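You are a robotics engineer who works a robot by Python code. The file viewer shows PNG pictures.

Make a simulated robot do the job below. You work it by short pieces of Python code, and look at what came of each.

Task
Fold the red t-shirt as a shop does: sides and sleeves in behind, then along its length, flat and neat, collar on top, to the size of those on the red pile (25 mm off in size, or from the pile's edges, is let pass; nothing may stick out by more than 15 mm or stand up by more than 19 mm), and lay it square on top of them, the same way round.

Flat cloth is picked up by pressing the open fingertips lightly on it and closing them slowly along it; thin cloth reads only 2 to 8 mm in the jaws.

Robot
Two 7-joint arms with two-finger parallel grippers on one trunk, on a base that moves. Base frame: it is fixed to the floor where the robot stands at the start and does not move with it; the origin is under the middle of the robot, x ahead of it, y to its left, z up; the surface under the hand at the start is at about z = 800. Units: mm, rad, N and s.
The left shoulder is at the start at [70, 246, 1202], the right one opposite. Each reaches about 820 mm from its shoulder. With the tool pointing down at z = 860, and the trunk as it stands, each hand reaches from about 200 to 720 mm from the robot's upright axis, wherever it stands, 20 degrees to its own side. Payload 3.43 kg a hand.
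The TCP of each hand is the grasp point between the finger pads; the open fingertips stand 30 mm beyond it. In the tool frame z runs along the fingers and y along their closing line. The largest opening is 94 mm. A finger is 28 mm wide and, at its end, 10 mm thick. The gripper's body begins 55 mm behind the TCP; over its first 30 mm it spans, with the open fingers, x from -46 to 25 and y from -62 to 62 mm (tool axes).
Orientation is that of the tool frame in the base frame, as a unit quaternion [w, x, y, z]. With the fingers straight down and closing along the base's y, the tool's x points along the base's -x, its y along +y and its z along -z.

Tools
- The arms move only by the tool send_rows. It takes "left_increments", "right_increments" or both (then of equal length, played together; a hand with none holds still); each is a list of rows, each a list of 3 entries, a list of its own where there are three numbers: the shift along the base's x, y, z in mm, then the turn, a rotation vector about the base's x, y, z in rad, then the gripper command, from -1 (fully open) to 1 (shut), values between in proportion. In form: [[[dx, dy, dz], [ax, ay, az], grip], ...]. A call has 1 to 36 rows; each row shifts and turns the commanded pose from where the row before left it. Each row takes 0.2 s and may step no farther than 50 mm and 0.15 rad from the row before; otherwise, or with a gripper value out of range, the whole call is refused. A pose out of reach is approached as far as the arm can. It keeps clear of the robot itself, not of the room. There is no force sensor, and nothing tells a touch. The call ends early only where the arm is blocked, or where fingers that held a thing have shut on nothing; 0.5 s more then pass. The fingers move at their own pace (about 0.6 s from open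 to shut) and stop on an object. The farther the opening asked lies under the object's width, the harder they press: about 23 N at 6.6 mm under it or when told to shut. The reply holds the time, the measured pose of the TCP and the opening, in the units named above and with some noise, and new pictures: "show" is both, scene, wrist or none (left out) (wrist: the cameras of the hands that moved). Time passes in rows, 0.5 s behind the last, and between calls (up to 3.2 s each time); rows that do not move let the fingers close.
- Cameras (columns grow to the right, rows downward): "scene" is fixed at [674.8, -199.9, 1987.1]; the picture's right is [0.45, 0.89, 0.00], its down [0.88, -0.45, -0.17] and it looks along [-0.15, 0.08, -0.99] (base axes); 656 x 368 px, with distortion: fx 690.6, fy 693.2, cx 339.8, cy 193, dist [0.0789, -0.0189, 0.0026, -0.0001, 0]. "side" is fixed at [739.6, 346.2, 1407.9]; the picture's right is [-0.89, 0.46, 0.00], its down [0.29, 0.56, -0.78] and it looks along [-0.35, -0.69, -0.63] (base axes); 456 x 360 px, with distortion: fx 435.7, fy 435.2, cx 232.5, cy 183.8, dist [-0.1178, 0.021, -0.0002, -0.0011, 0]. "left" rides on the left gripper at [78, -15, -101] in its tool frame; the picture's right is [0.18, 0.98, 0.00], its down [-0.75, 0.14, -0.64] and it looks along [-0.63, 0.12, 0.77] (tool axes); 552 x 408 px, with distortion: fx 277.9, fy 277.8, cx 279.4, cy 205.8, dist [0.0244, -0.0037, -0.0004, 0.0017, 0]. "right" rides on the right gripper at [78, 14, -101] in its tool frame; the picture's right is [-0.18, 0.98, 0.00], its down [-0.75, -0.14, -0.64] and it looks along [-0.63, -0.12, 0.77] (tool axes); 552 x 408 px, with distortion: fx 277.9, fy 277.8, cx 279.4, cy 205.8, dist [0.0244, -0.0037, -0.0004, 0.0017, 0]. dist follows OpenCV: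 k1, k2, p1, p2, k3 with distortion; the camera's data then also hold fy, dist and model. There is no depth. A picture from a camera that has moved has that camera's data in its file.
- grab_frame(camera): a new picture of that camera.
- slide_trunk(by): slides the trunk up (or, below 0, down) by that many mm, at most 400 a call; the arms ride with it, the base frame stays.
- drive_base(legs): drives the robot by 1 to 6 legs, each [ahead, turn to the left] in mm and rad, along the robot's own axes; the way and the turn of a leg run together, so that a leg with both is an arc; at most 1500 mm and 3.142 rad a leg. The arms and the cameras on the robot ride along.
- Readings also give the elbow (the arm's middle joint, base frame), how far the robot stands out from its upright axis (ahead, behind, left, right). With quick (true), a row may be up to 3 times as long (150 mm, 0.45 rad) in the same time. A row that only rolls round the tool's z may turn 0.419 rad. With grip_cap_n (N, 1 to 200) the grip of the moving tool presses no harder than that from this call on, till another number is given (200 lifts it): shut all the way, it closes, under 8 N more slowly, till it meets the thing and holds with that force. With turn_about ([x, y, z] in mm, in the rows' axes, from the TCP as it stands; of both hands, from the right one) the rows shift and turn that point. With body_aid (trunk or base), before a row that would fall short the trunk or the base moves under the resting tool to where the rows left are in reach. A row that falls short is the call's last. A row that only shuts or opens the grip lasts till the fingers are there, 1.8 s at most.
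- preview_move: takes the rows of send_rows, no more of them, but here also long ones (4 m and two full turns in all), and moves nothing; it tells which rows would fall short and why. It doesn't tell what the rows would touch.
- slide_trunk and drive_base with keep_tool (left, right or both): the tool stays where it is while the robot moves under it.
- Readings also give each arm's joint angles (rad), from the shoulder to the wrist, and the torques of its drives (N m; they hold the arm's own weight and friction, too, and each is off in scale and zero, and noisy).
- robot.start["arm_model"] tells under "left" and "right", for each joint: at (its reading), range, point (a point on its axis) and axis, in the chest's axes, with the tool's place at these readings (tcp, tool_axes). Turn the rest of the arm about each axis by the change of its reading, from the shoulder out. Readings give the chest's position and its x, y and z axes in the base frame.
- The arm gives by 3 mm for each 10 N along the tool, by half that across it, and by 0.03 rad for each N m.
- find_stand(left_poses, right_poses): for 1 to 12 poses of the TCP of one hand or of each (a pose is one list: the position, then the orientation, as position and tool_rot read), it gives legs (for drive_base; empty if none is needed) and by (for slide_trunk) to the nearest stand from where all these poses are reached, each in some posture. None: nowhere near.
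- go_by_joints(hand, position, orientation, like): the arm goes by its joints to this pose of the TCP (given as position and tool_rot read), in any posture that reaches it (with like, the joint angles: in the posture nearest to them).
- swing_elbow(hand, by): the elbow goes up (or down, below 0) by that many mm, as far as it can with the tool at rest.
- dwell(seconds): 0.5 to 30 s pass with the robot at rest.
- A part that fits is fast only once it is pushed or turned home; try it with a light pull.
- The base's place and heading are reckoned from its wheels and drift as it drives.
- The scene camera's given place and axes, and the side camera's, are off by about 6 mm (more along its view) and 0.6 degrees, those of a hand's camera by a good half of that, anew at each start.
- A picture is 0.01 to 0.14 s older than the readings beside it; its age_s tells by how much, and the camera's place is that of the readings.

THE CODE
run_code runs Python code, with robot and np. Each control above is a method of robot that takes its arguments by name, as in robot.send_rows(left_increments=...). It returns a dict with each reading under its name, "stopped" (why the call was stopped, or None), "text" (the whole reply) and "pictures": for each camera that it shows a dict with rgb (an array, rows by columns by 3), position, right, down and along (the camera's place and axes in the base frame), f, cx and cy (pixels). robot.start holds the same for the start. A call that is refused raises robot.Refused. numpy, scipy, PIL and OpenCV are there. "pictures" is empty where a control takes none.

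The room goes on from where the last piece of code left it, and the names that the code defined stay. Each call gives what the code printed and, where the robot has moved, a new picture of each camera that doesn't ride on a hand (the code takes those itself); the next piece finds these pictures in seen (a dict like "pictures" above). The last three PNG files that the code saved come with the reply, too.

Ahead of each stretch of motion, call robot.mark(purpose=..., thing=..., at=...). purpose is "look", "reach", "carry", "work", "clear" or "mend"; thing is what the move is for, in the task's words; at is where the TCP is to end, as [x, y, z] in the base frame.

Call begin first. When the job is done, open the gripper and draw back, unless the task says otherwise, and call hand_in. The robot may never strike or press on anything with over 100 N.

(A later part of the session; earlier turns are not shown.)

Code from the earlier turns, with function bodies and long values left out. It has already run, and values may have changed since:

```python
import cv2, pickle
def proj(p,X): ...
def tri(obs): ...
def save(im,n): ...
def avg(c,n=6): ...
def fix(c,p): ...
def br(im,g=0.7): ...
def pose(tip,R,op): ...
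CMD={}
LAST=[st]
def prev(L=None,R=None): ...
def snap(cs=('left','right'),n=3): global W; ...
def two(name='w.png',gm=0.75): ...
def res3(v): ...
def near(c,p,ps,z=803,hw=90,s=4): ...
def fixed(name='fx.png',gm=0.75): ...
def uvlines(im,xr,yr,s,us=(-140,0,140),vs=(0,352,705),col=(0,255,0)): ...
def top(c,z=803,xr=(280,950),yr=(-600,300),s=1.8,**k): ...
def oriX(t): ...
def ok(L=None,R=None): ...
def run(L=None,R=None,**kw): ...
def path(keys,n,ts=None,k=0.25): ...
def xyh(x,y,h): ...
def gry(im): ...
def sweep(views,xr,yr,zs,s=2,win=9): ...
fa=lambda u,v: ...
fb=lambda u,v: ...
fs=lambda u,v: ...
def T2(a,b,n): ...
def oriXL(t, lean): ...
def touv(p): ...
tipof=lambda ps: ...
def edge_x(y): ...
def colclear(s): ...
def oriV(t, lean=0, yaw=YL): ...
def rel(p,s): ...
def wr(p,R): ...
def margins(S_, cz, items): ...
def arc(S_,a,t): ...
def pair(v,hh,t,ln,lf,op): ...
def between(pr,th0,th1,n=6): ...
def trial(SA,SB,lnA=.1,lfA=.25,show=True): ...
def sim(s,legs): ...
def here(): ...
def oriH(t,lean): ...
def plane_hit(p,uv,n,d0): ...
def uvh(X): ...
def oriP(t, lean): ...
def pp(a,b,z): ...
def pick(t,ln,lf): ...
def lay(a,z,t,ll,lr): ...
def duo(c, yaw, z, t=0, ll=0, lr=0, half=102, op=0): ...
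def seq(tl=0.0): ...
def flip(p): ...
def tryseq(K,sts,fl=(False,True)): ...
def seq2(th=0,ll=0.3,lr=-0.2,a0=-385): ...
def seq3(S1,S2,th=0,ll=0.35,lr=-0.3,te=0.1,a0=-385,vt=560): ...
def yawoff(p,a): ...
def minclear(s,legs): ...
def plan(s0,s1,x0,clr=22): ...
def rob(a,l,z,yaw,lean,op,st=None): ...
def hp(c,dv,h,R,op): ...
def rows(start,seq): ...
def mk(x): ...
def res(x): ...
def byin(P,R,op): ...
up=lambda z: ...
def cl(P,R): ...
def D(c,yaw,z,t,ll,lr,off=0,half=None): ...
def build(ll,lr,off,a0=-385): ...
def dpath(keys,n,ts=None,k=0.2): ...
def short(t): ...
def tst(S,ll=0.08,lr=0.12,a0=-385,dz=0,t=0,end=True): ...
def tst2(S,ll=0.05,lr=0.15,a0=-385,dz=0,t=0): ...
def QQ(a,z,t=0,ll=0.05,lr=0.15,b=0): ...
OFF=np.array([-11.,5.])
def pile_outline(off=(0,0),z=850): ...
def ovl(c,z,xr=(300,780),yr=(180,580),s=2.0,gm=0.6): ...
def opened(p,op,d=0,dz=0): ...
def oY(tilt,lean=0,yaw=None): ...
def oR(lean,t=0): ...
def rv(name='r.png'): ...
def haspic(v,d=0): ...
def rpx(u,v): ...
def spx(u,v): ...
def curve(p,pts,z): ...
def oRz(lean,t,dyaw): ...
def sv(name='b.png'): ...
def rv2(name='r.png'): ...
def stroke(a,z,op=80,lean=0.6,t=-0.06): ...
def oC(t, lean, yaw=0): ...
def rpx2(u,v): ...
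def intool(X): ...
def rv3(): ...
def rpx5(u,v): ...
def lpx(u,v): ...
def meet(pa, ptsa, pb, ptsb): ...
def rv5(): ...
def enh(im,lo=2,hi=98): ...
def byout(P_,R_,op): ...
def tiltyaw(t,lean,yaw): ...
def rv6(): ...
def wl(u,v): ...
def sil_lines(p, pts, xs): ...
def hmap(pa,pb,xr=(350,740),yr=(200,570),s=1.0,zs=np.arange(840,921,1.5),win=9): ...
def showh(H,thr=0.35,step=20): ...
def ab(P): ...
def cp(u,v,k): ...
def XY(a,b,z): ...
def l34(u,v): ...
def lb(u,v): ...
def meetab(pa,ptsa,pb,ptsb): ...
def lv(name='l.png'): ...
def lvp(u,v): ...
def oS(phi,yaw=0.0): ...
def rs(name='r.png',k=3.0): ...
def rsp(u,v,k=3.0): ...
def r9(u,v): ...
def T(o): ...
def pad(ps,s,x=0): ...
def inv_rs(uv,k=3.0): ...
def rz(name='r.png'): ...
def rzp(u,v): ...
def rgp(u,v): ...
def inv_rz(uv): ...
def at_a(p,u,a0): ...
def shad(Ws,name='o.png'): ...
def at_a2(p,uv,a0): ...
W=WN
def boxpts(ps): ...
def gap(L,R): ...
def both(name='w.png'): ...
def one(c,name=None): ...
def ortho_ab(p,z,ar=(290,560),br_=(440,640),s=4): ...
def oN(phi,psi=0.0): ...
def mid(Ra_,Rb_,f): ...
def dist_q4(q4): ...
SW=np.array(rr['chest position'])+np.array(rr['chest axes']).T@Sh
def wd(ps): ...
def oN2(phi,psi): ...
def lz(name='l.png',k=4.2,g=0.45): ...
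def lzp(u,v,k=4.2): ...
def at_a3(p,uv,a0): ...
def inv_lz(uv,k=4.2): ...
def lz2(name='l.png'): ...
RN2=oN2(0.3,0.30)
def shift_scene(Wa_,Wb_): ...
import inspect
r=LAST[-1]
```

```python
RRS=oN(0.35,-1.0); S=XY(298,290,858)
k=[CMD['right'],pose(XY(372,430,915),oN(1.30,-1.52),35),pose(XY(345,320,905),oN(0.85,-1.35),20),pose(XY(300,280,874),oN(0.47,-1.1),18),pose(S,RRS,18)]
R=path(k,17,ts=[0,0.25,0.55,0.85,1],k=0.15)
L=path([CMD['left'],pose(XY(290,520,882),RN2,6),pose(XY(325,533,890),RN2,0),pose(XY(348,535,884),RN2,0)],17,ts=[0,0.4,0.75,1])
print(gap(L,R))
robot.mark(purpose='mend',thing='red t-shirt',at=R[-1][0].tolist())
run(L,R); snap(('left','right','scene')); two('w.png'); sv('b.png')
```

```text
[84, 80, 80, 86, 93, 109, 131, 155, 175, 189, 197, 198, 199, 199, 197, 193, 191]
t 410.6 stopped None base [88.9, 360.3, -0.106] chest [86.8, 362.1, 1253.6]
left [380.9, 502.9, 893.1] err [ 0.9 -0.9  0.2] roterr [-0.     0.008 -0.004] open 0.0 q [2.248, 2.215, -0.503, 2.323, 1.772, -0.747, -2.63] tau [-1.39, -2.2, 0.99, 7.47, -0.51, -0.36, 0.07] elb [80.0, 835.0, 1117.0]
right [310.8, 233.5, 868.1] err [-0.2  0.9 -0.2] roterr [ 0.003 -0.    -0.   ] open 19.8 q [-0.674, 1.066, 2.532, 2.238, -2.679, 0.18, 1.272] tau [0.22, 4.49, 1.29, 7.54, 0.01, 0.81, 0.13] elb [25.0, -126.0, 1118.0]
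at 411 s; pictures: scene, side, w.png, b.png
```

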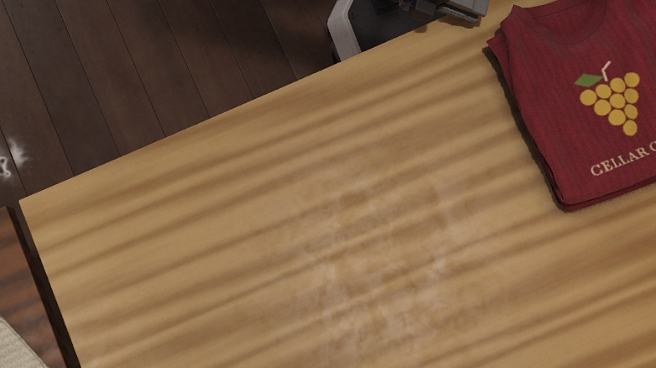

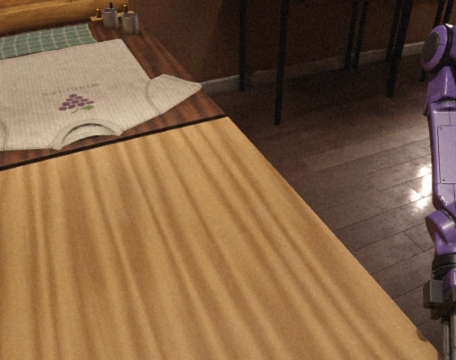

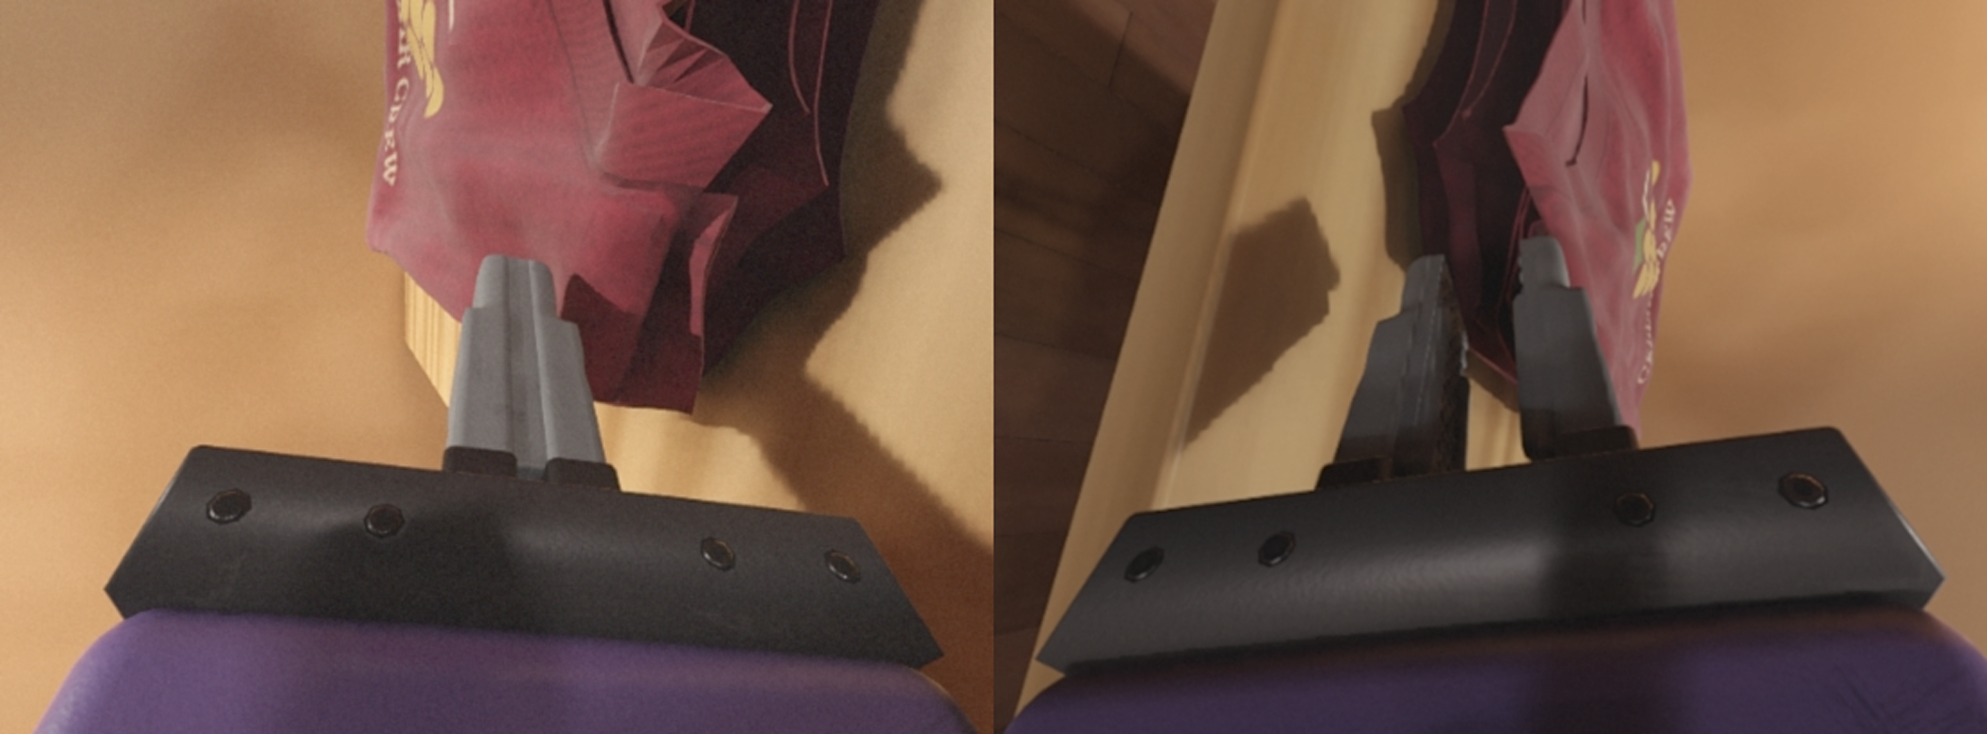

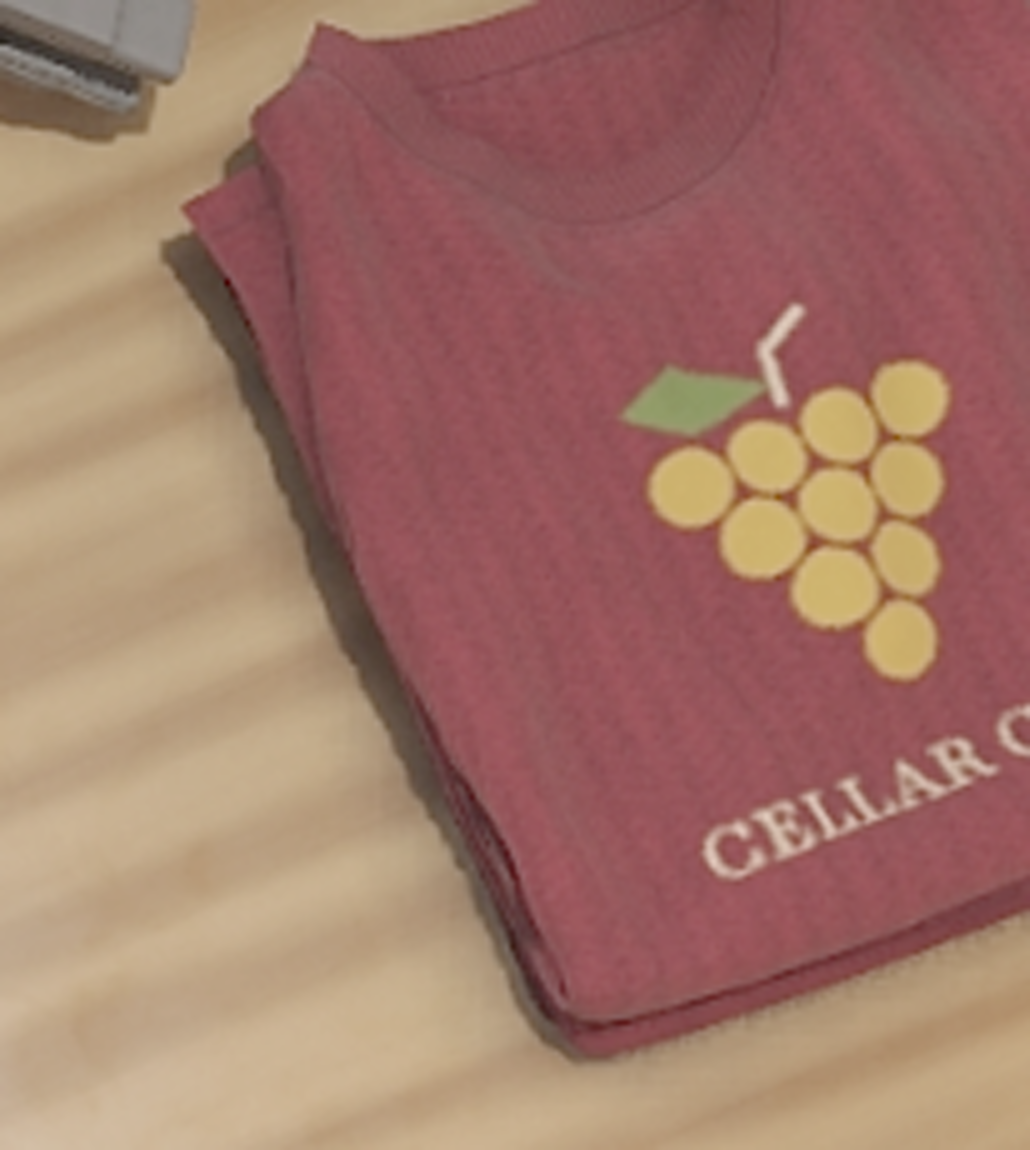

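```python
X3=dict(W); X3['right']=fix('right',avg('right',10)); W['right']=X3['right']
def rz(name='r.png',k=5,g=0.42): save(cv2.resize(br(np.rot90(W['right']['rgb'][0:260,190:420],1).copy(),g),None,fx=k,fy=k,interpolation=cv2.INTER_CUBIC),name)
def rzp(u,v,k=5): return (419-((v+0.5)/k-0.5), (u+0.5)/k-0.5)
rz(); lz(); save(ortho_ab(W['scene'],858,(290,480),(260,470),5),'a.png')
```

```text
at 411 s; pictures: r.png, l.png, a.png
```

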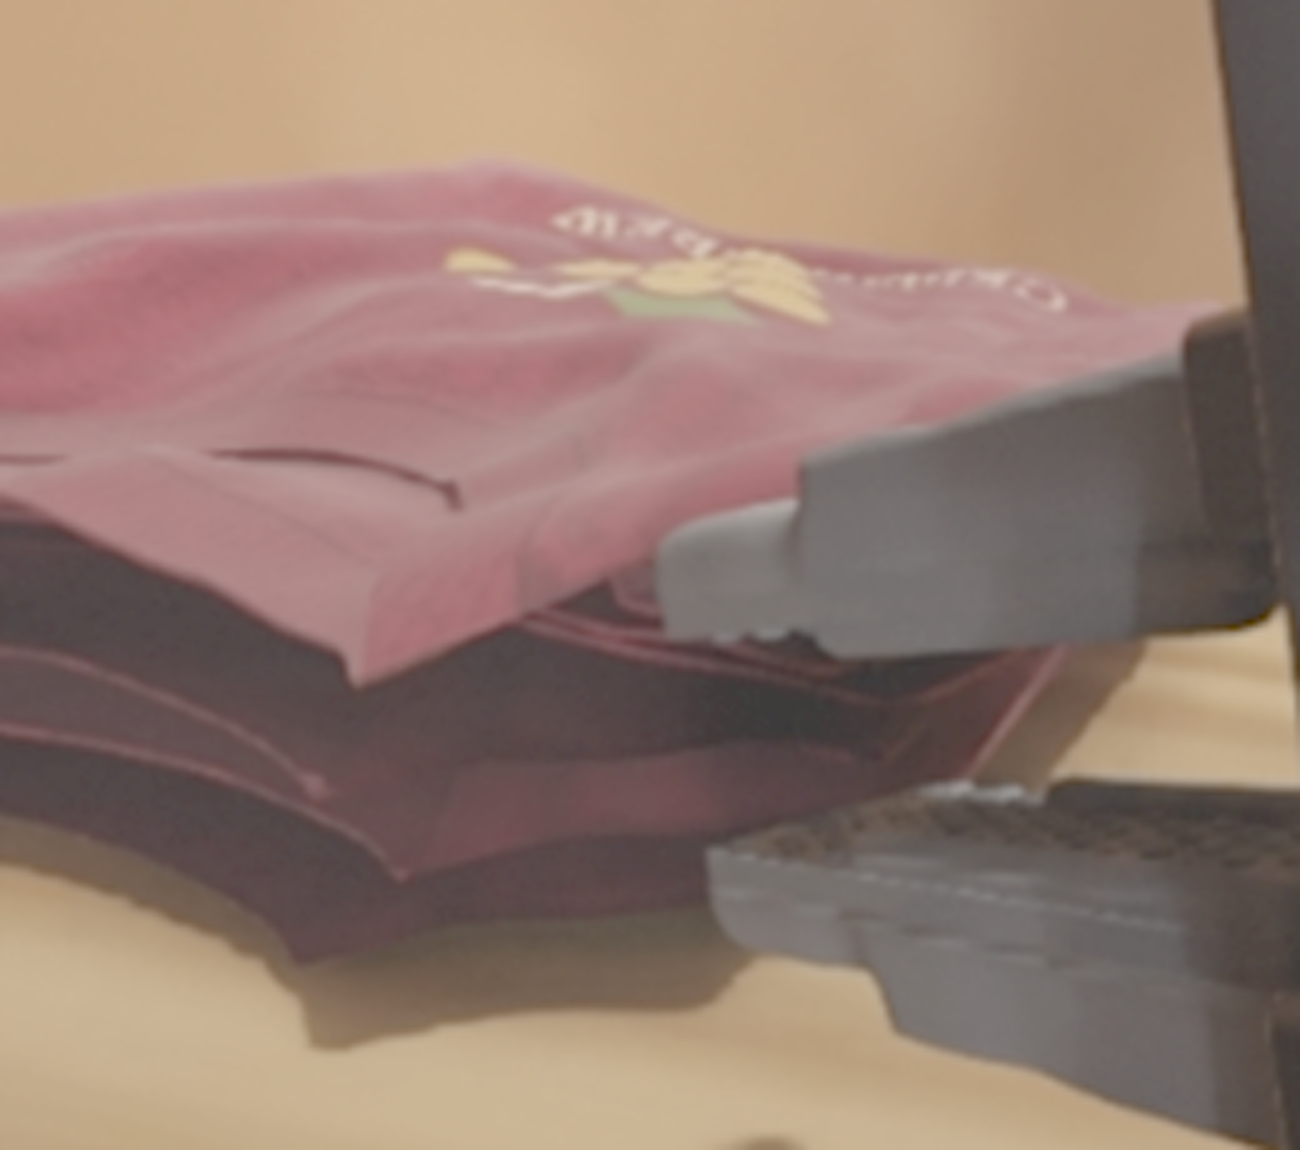

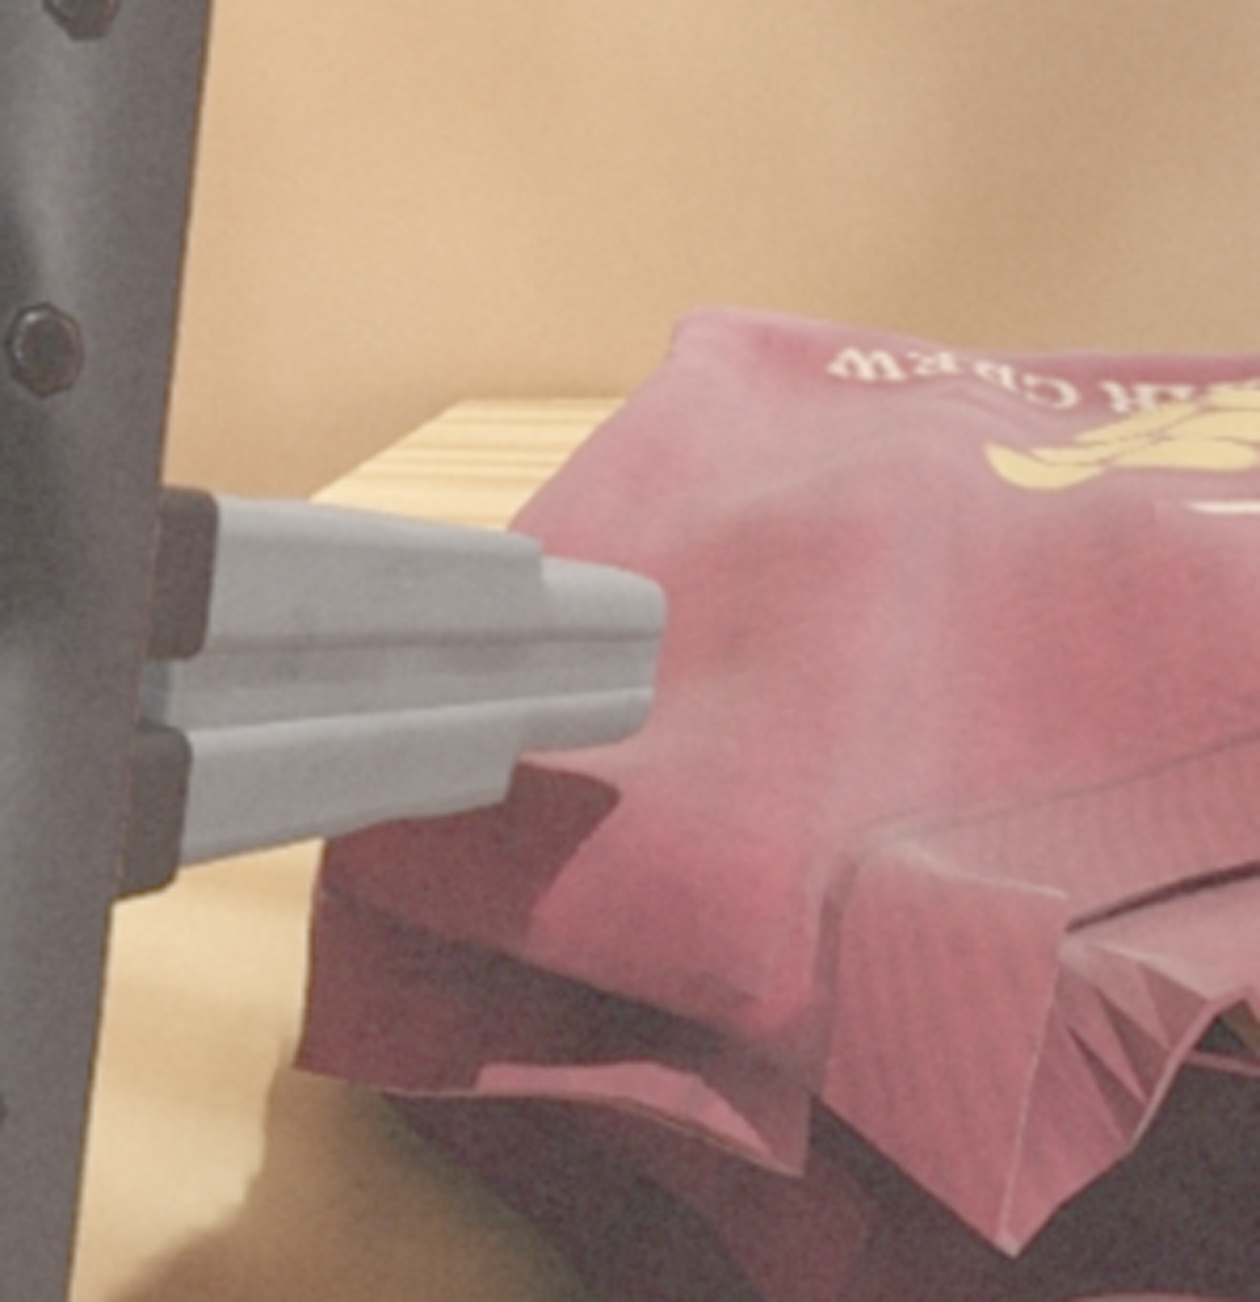

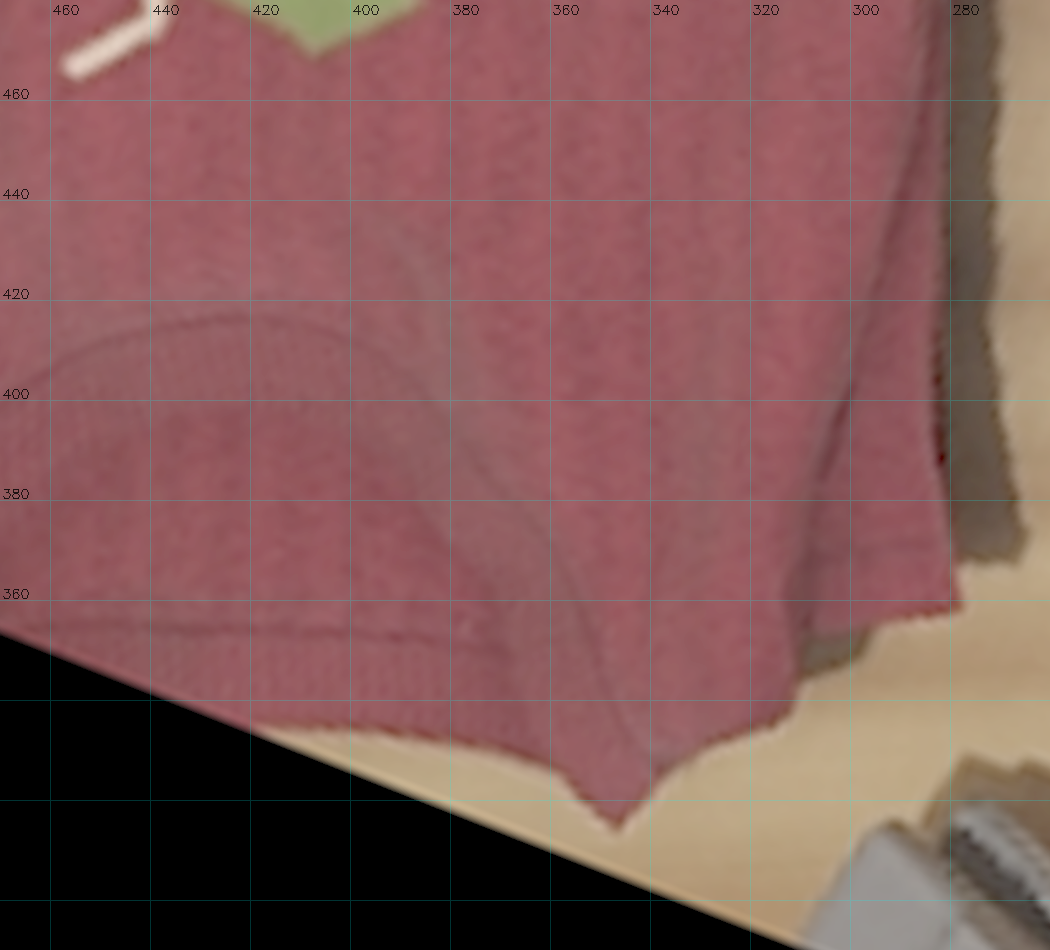

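```python
pr=X3['right']; ps_=shift_scene(X3['scene']) if len(inspect.signature(shift_scene).parameters)==1 else None
def abp(u,v,z,ar=(290,480),b_=(260,470),s=5): return XY(ar[1]-v/s,b_[1]-u/s,z)
sc=ps_ if ps_ is not None else X3['scene']
def sp(u,v): return tuple(proj(X3['scene'],abp(u,v,858)))
for nm,(s_,r_) in {'collar pt':((617,830),(358,688)),'seam':((690,758),(525,608)),'band meet':((505,645),(457,505))}.items():
    X,e=tri([(sc,sp(*s_)),(pr,rzp(*r_))]); print(nm,ab(X),X[2].round(1),e)
for nm,uv in {'fold in':(612,578),'hem1':(520,622),'hem2':(660,665),'hem3':(890,703),'pile cp1':(325,797),'pile cp2':(403,877),'pile sh':(600,762),'pile sh2':(880,755),'sleeve':(620,605)}.items():
    print(nm,[at_a3(pr,rzp(*uv),a0) for a0 in (310,325,340,355)])
```

```text
collar pt [308.1 354. ] 843.2 [array([ 0.5, -0.7]), array([-0.9,  2.3])]
seam [324.2 338.2] 850.9 [array([ 1.4, -1.6]), array([-2.4,  5.1])]
band meet [349.9 370.6] 855.9 [array([ 0.3, -0.4]), array([-0.5,  1.1])]
fold in [([310.0, 319.7], 863.6), ([325.0, 329.2], 858.0), ([340.0, 338.8], 852.5), ([355.0, 348.3], 846.9)]
hem1 [([310.0, 332.6], 855.9), ([325.0, 343.5], 849.5), ([340.0, 354.4], 843.1), ([355.0, 365.3], 836.7)]
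hem2 [([310.0, 313.6], 853.8), ([325.0, 322.5], 847.1), ([340.0, 331.3], 840.5), ([355.0, 340.2], 833.9)]
hem3 [([310.0, 284.2], 854.5), ([325.0, 289.9], 848.0), ([340.0, 295.5], 841.4), ([355.0, 301.2], 834.8)]
pile cp1 [([310.0, 364.6], 825.3), ([325.0, 378.9], 815.6), ([340.0, 393.3], 805.9), ([355.0, 407.7], 796.1)]
pile cp2 [([310.0, 353.3], 815.6), ([325.0, 366.4], 804.9), ([340.0, 379.6], 794.1), ([355.0, 392.7], 783.3)]
pile sh [([310.0, 322.3], 839.2), ([325.0, 332.1], 831.0), ([340.0, 341.9], 822.8), ([355.0, 351.6], 814.6)]
pile sh2 [([310.0, 285.1], 847.8), ([325.0, 290.9], 840.5), ([340.0, 296.7], 833.2), ([355.0, 302.5], 825.9)]
sleeve [([310.0, 318.8], 860.4), ([325.0, 328.2], 854.5), ([340.0, 337.6], 848.6), ([355.0, 347.0], 842.7)]
at 411 s; pictures: none, as the robot has not moved
```

```python
UPv=RRS.apply([0,1,0]); UPv=UPv*np.sign(UPv[2])
def low(a,b,z,op,R_=RRS): 
    u=R_.apply([0,1,0]); u=u*np.sign(u[2]); return pose(XY(a,b,z)+u*op/2,R_,op)
print(ab(tipof(CMD['right'])-UPv*9),(tipof(CMD['right'])-UPv*9)[2])
R=path([CMD['right'],low(311,313,843.5,20),low(326,338,843,20)],6,ts=[0,0.5,1])
L=path([CMD['left'],pose(XY(349,535,855),RN2,0)],6)
robot.mark(purpose='mend',thing='red t-shirt',at=R[-1][0].tolist())
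run(L,R); snap(('left','right','scene'),5); rz(); lz(); save(ortho_ab(W['scene'],858,(290,480),(260,470),5),'a.png')
```

```text
[296.3 287.4] 849.5456455843736
t 412.4 stopped None base [88.9, 360.3, -0.106] chest [86.8, 362.0, 1254.2]
left [381.9, 503.1, 864.9] err [ 1.  -0.6  1. ] roterr [ 0.001  0.006 -0.004] open 0.0 q [2.316, 2.26, -0.553, 2.215, 1.689, -0.733, -2.552] tau [-1.51, -2.58, 0.86, 6.88, -0.33, -0.29, 0.05] elb [80.0, 825.0, 1103.0]
right [346.1, 280.4, 862.6] err [-0.4  0.6 -0.1] roterr [ 0.004 -0.001  0.   ] open 19.8 q [-0.475, 0.874, 2.403, 2.175, -2.557, -0.009, 1.203] tau [1.12, 2.42, 1.55, 8.3, 0.1, 0.68, 0.06] elb [35.0, -91.0, 1066.0]
at 412 s; pictures: scene, side, r.png, l.png, a.png
```

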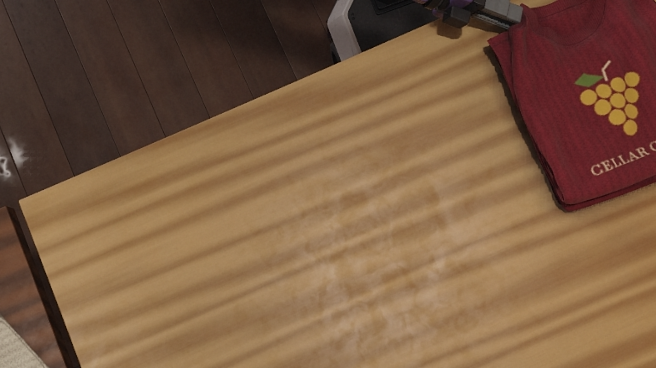

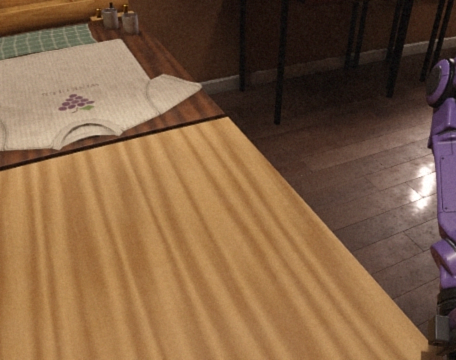

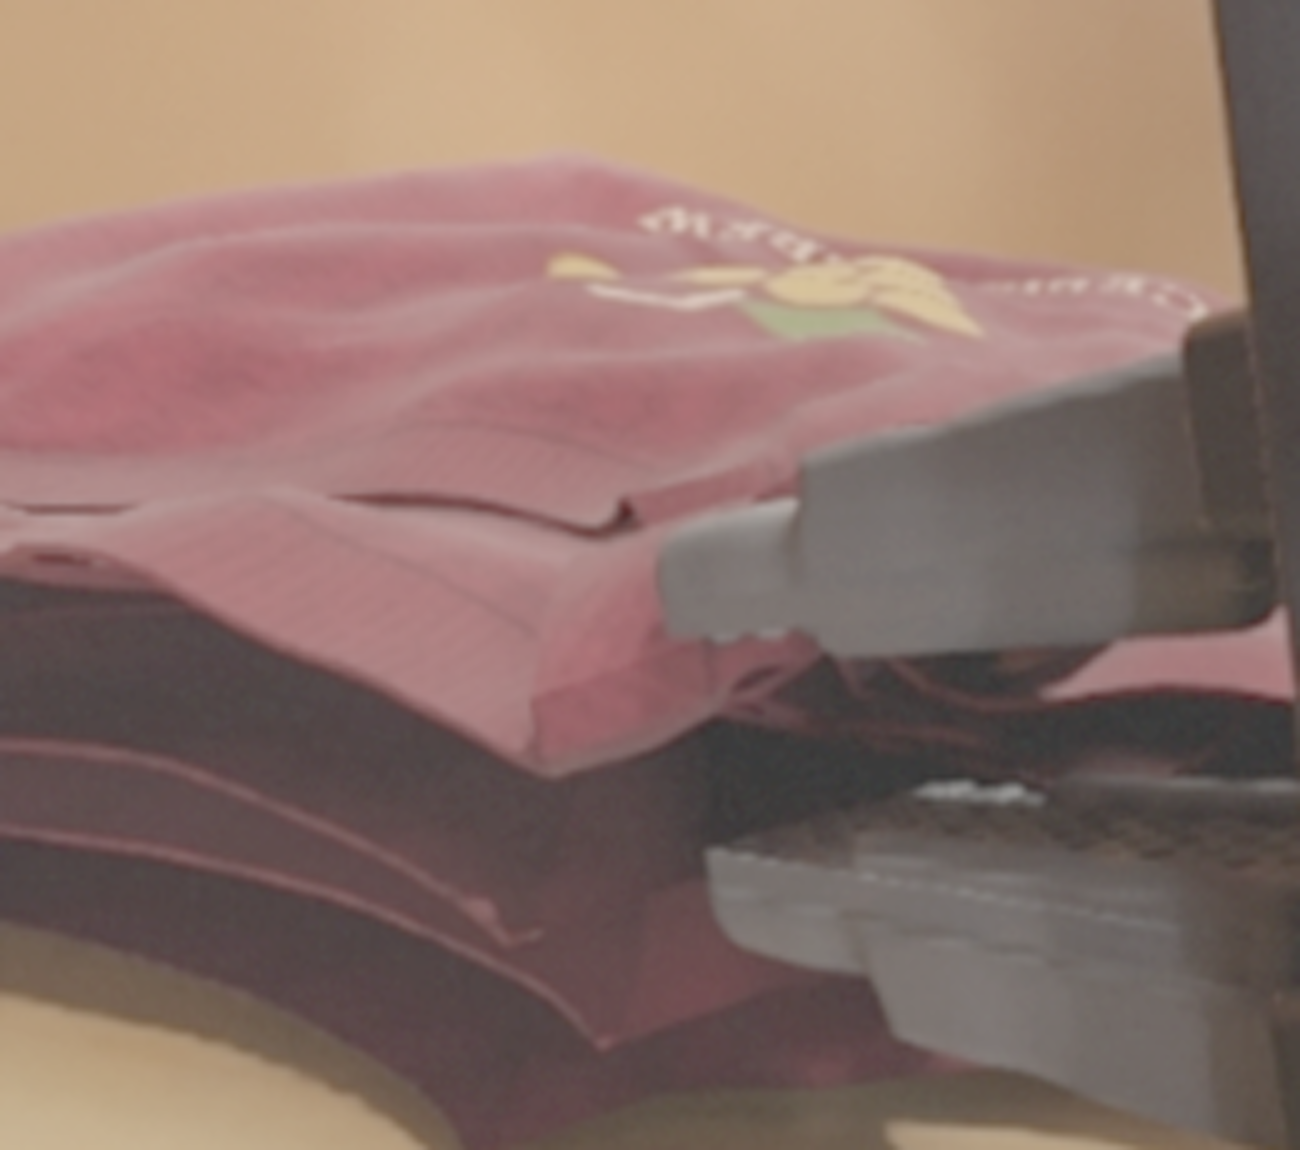

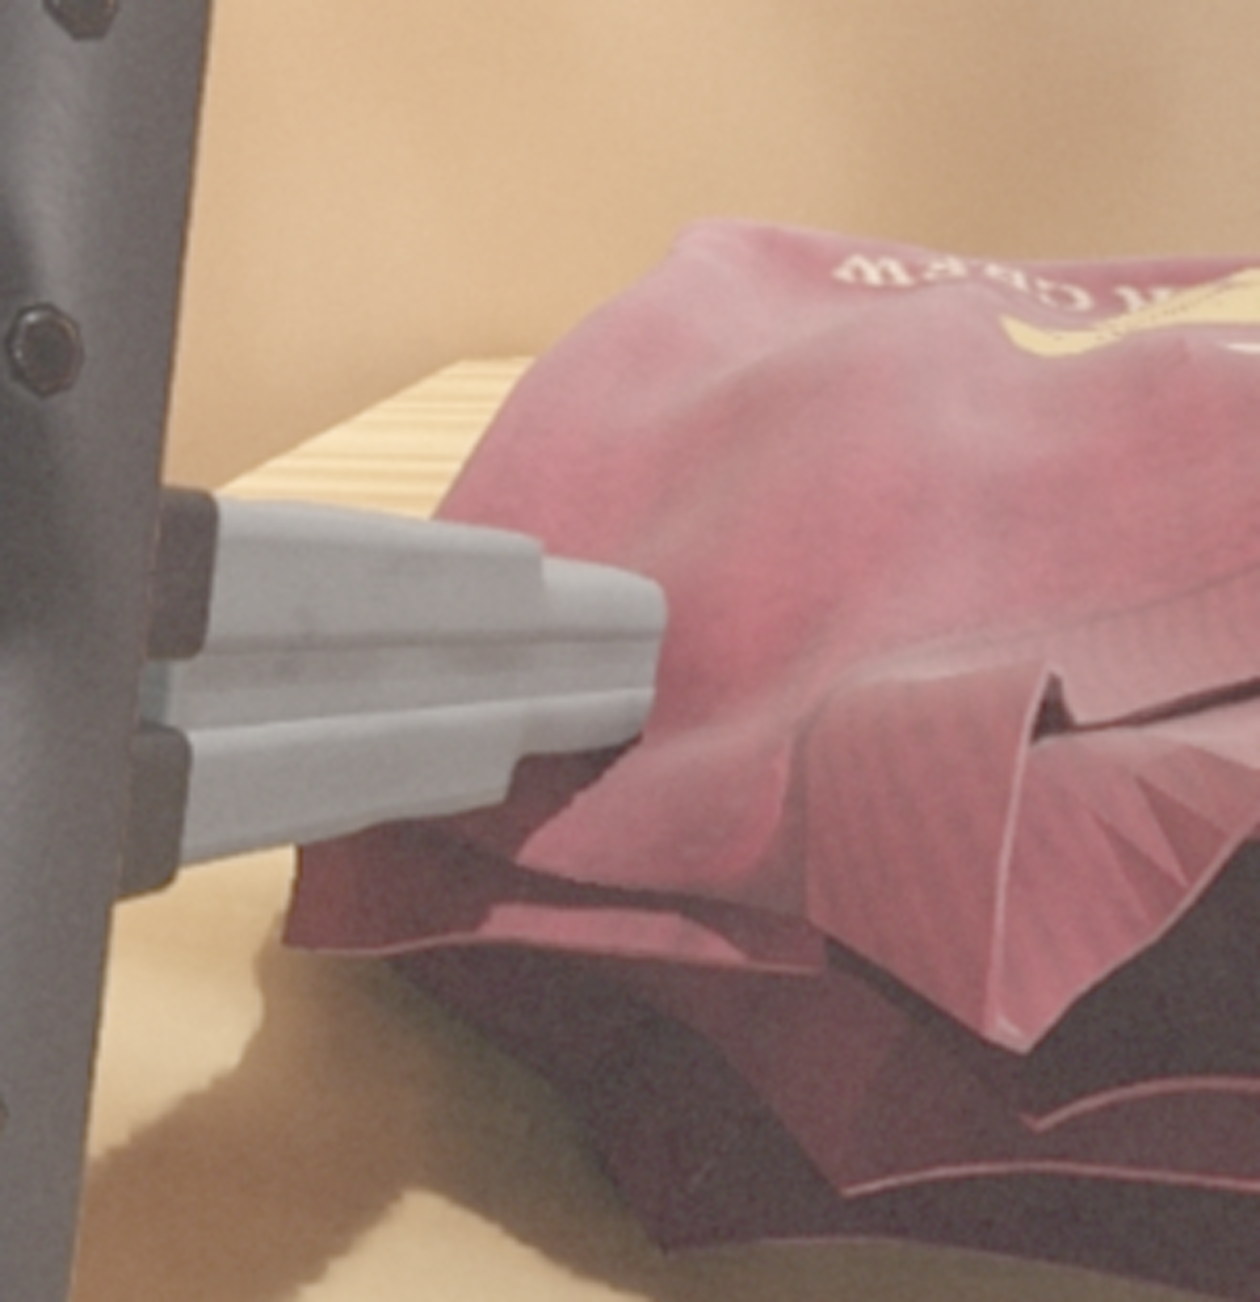

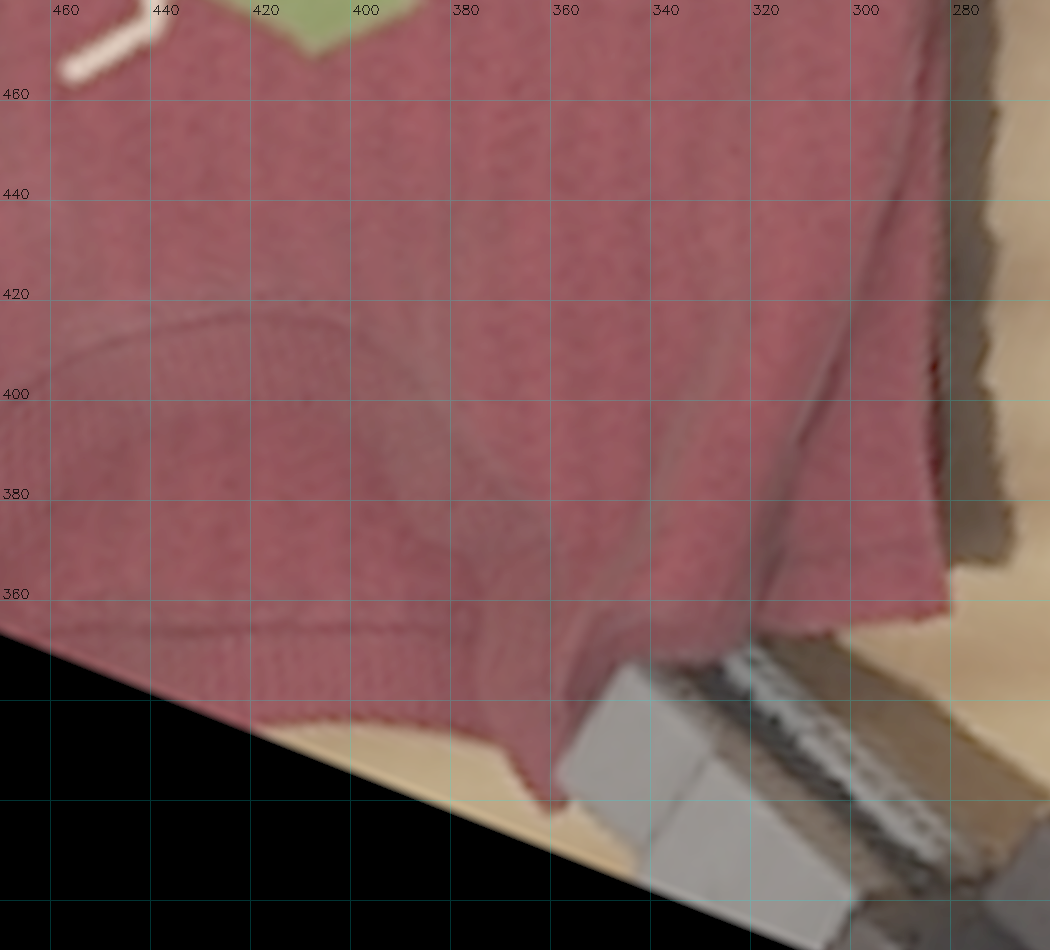

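```python
R=path([CMD['right'],low(322,332,845,26),low(322,332,847,38)],4,ts=[0,0.5,1])
robot.mark(purpose='mend',thing='red t-shirt',at=R[-1][0].tolist())
run(None,R); snap(('left','right','scene'),5); rz(); save(ortho_ab(W['scene'],858,(290,480),(260,470),5),'a.png')
```

```text
t 413.7 stopped None base [88.9, 360.3, -0.106] chest [86.9, 362.1, 1254.2]
left [382.0, 503.2, 864.9] err [ 1.1 -0.5  1. ] roterr [ 0.001  0.006 -0.004] open 0.0 q [2.316, 2.26, -0.553, 2.215, 1.689, -0.733, -2.552] tau [-1.71, -2.73, 0.92, 7.08, -0.37, -0.34, 0.07] elb [80.0, 825.0, 1103.0]
right [343.4, 277.2, 874.5] err [-0.3  0.5 -0.6] roterr [ 0.004 -0.001  0.   ] open 38.0 q [-0.518, 0.894, 2.447, 2.224, -2.543, -0.03, 1.201] tau [0.16, 2.72, 1.82, 8.65, 0.07, 0.64, 0.03] elb [29.0, -94.0, 1072.0]
at 414 s; pictures: scene, side, r.png, a.png
```

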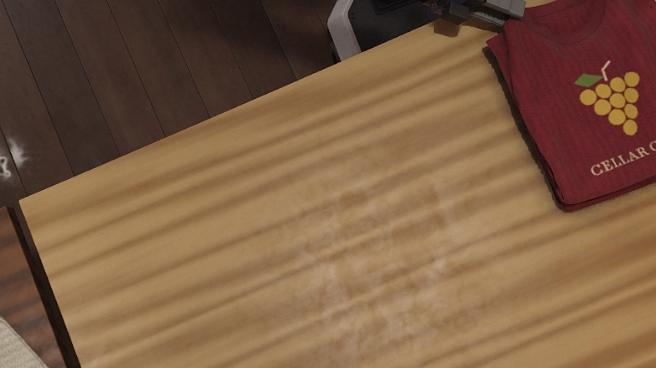

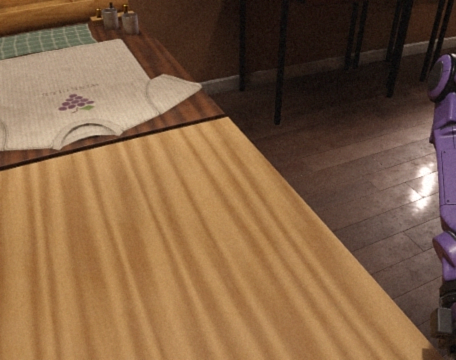

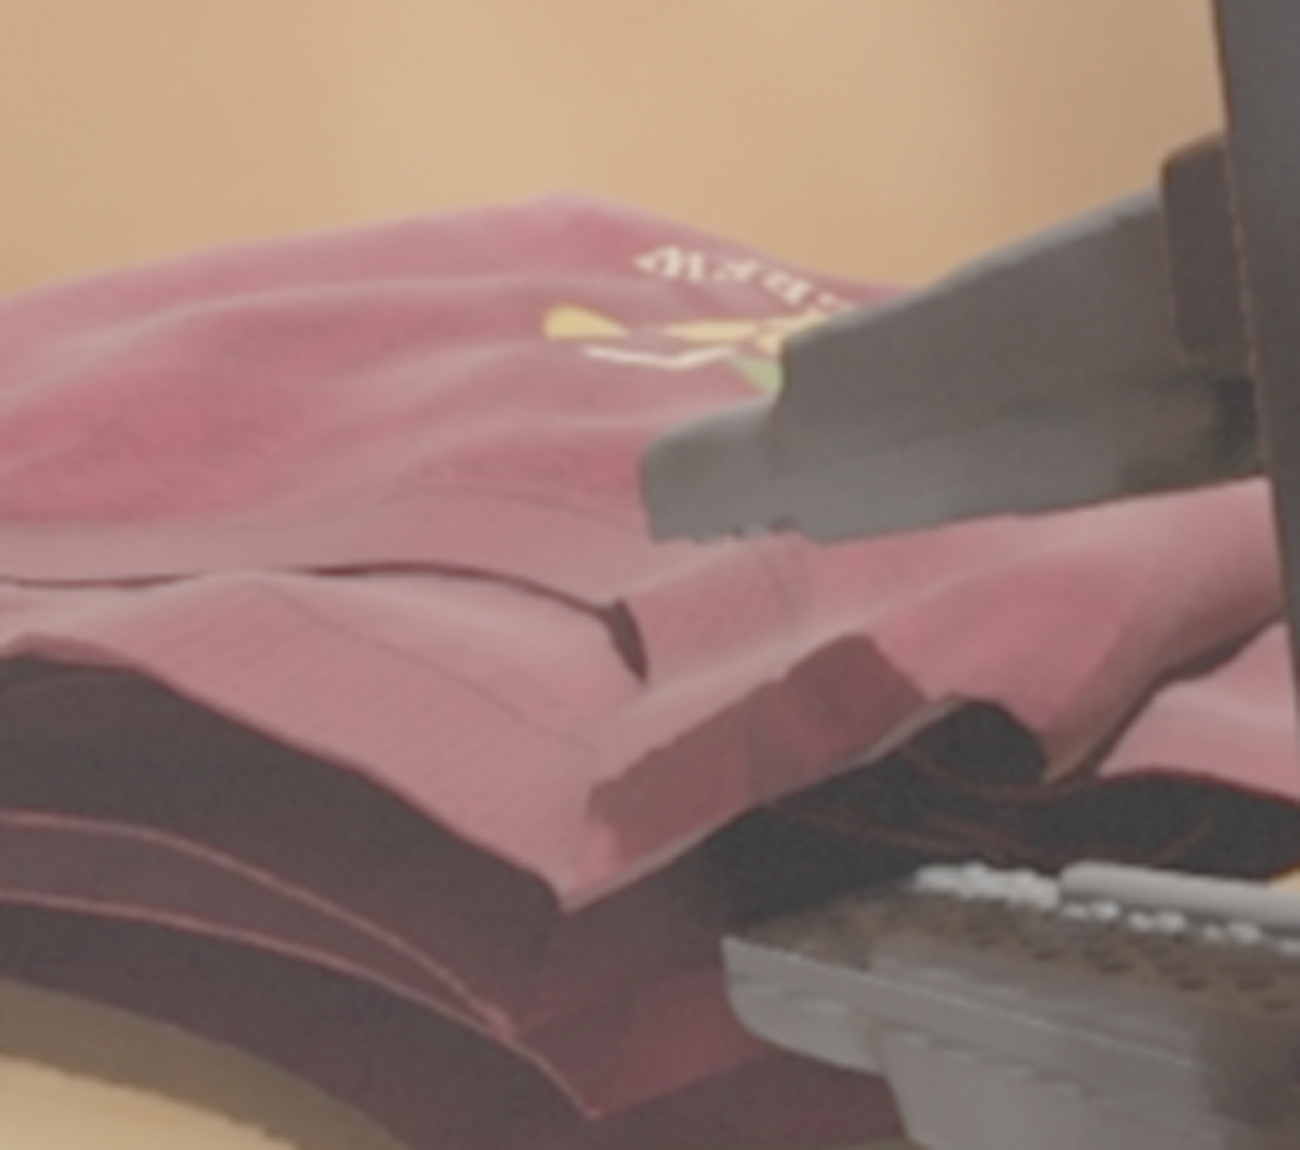

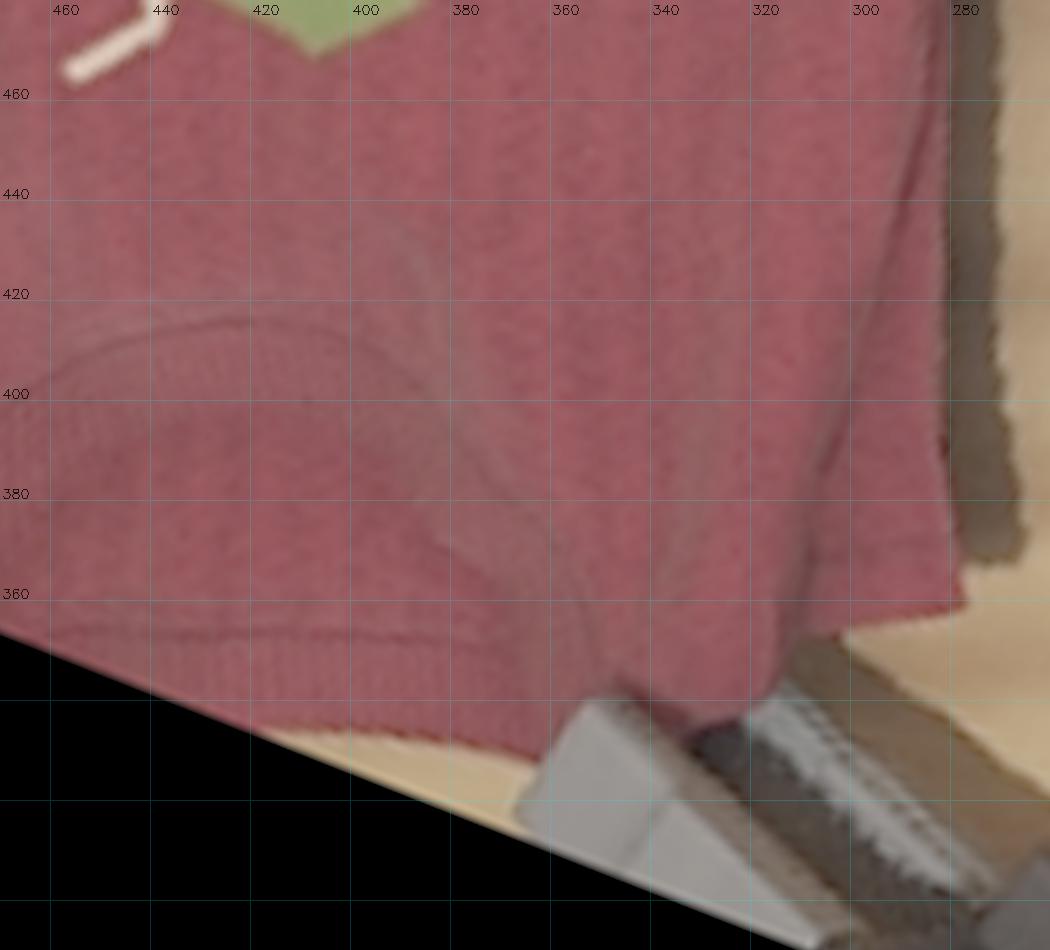

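```python
X4=dict(W); p4=X4['right']
for nm,(u3,u4) in {'collar pt':((358,688),(565,910)),'seam':((525,608),(757,808)),'band meet':((452,487),(618,605)),'pile cp2':((403,877),(592,1115)),'pile cp1':((325,797),(515,1035)),'leaf':((605,293),(728,362))}.items():
    X,e=tri([(pr,rzp(*u3)),(p4,rzp(*u4))]); print(nm,ab(X),X[2].round(1),e)
for nm,uv in {'collar pt':(565,910),'seam':(757,808),'sh top':(960,697),'sh corner':(1050,780),'fold in':(905,752),'hem1':(780,808),'hem2':(1050,862),'hem top':(1170,772)}.items():
    print(nm,[at_a3(p4,rzp(*uv),a0) for a0 in (305,318,330,342)])
save(cv2.resize(br(np.rot90(p4['rgb'][130:260,230:340],1).copy(),0.3),None,fx=10,fy=10,interpolation=cv2.INTER_CUBIC),'z.png')
```

```text
collar pt [308.  355.3] 843.8 [array([0.3, 0.4]), array([-0.3, -0.4])]
seam [321.2 339.9] 853.2 [array([0., 0.]), array([ 0., -0.])]
band meet [370.8 387.9] 853.1 [array([0.9, 0.7]), array([-1. , -0.8])]
pile cp2 [314.8 357.4] 812.2 [array([0., 0.]), array([-0., -0.])]
pile cp1 [306.7 361.2] 827.5 [array([0.2, 0.2]), array([-0.2, -0.3])]
leaf [477.3 425.2] 872.7 [array([-0.2, -0.1]), array([0.3, 0.1])]
collar pt [([305.0, 352.9], 846.2), ([318.0, 362.0], 837.0), ([330.0, 370.3], 828.5), ([342.0, 378.7], 819.9)]
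seam [([305.0, 331.8], 862.3), ([318.0, 338.3], 855.0), ([330.0, 344.2], 848.3), ([342.0, 350.2], 841.6)]
sh top [([305.0, 312.6], 877.1), ([318.0, 316.8], 871.7), ([330.0, 320.6], 866.6), ([342.0, 324.4], 861.6)]
sh corner [([305.0, 304.0], 871.0), ([318.0, 307.1], 864.8), ([330.0, 309.9], 859.1), ([342.0, 312.8], 853.3)]
fold in [([305.0, 317.4], 870.9), ([318.0, 322.1], 864.7), ([330.0, 326.5], 859.0), ([342.0, 330.9], 853.3)]
hem1 [([305.0, 329.4], 862.8), ([318.0, 335.6], 855.6), ([330.0, 341.3], 848.9), ([342.0, 347.1], 842.3)]
hem2 [([305.0, 303.3], 863.1), ([318.0, 306.3], 855.9), ([330.0, 309.0], 849.3), ([342.0, 311.8], 842.7)]
hem top [([305.0, 293.7], 873.9), ([318.0, 295.5], 868.0), ([330.0, 297.2], 862.6), ([342.0, 298.9], 857.2)]
at 414 s; pictures: z.png
```

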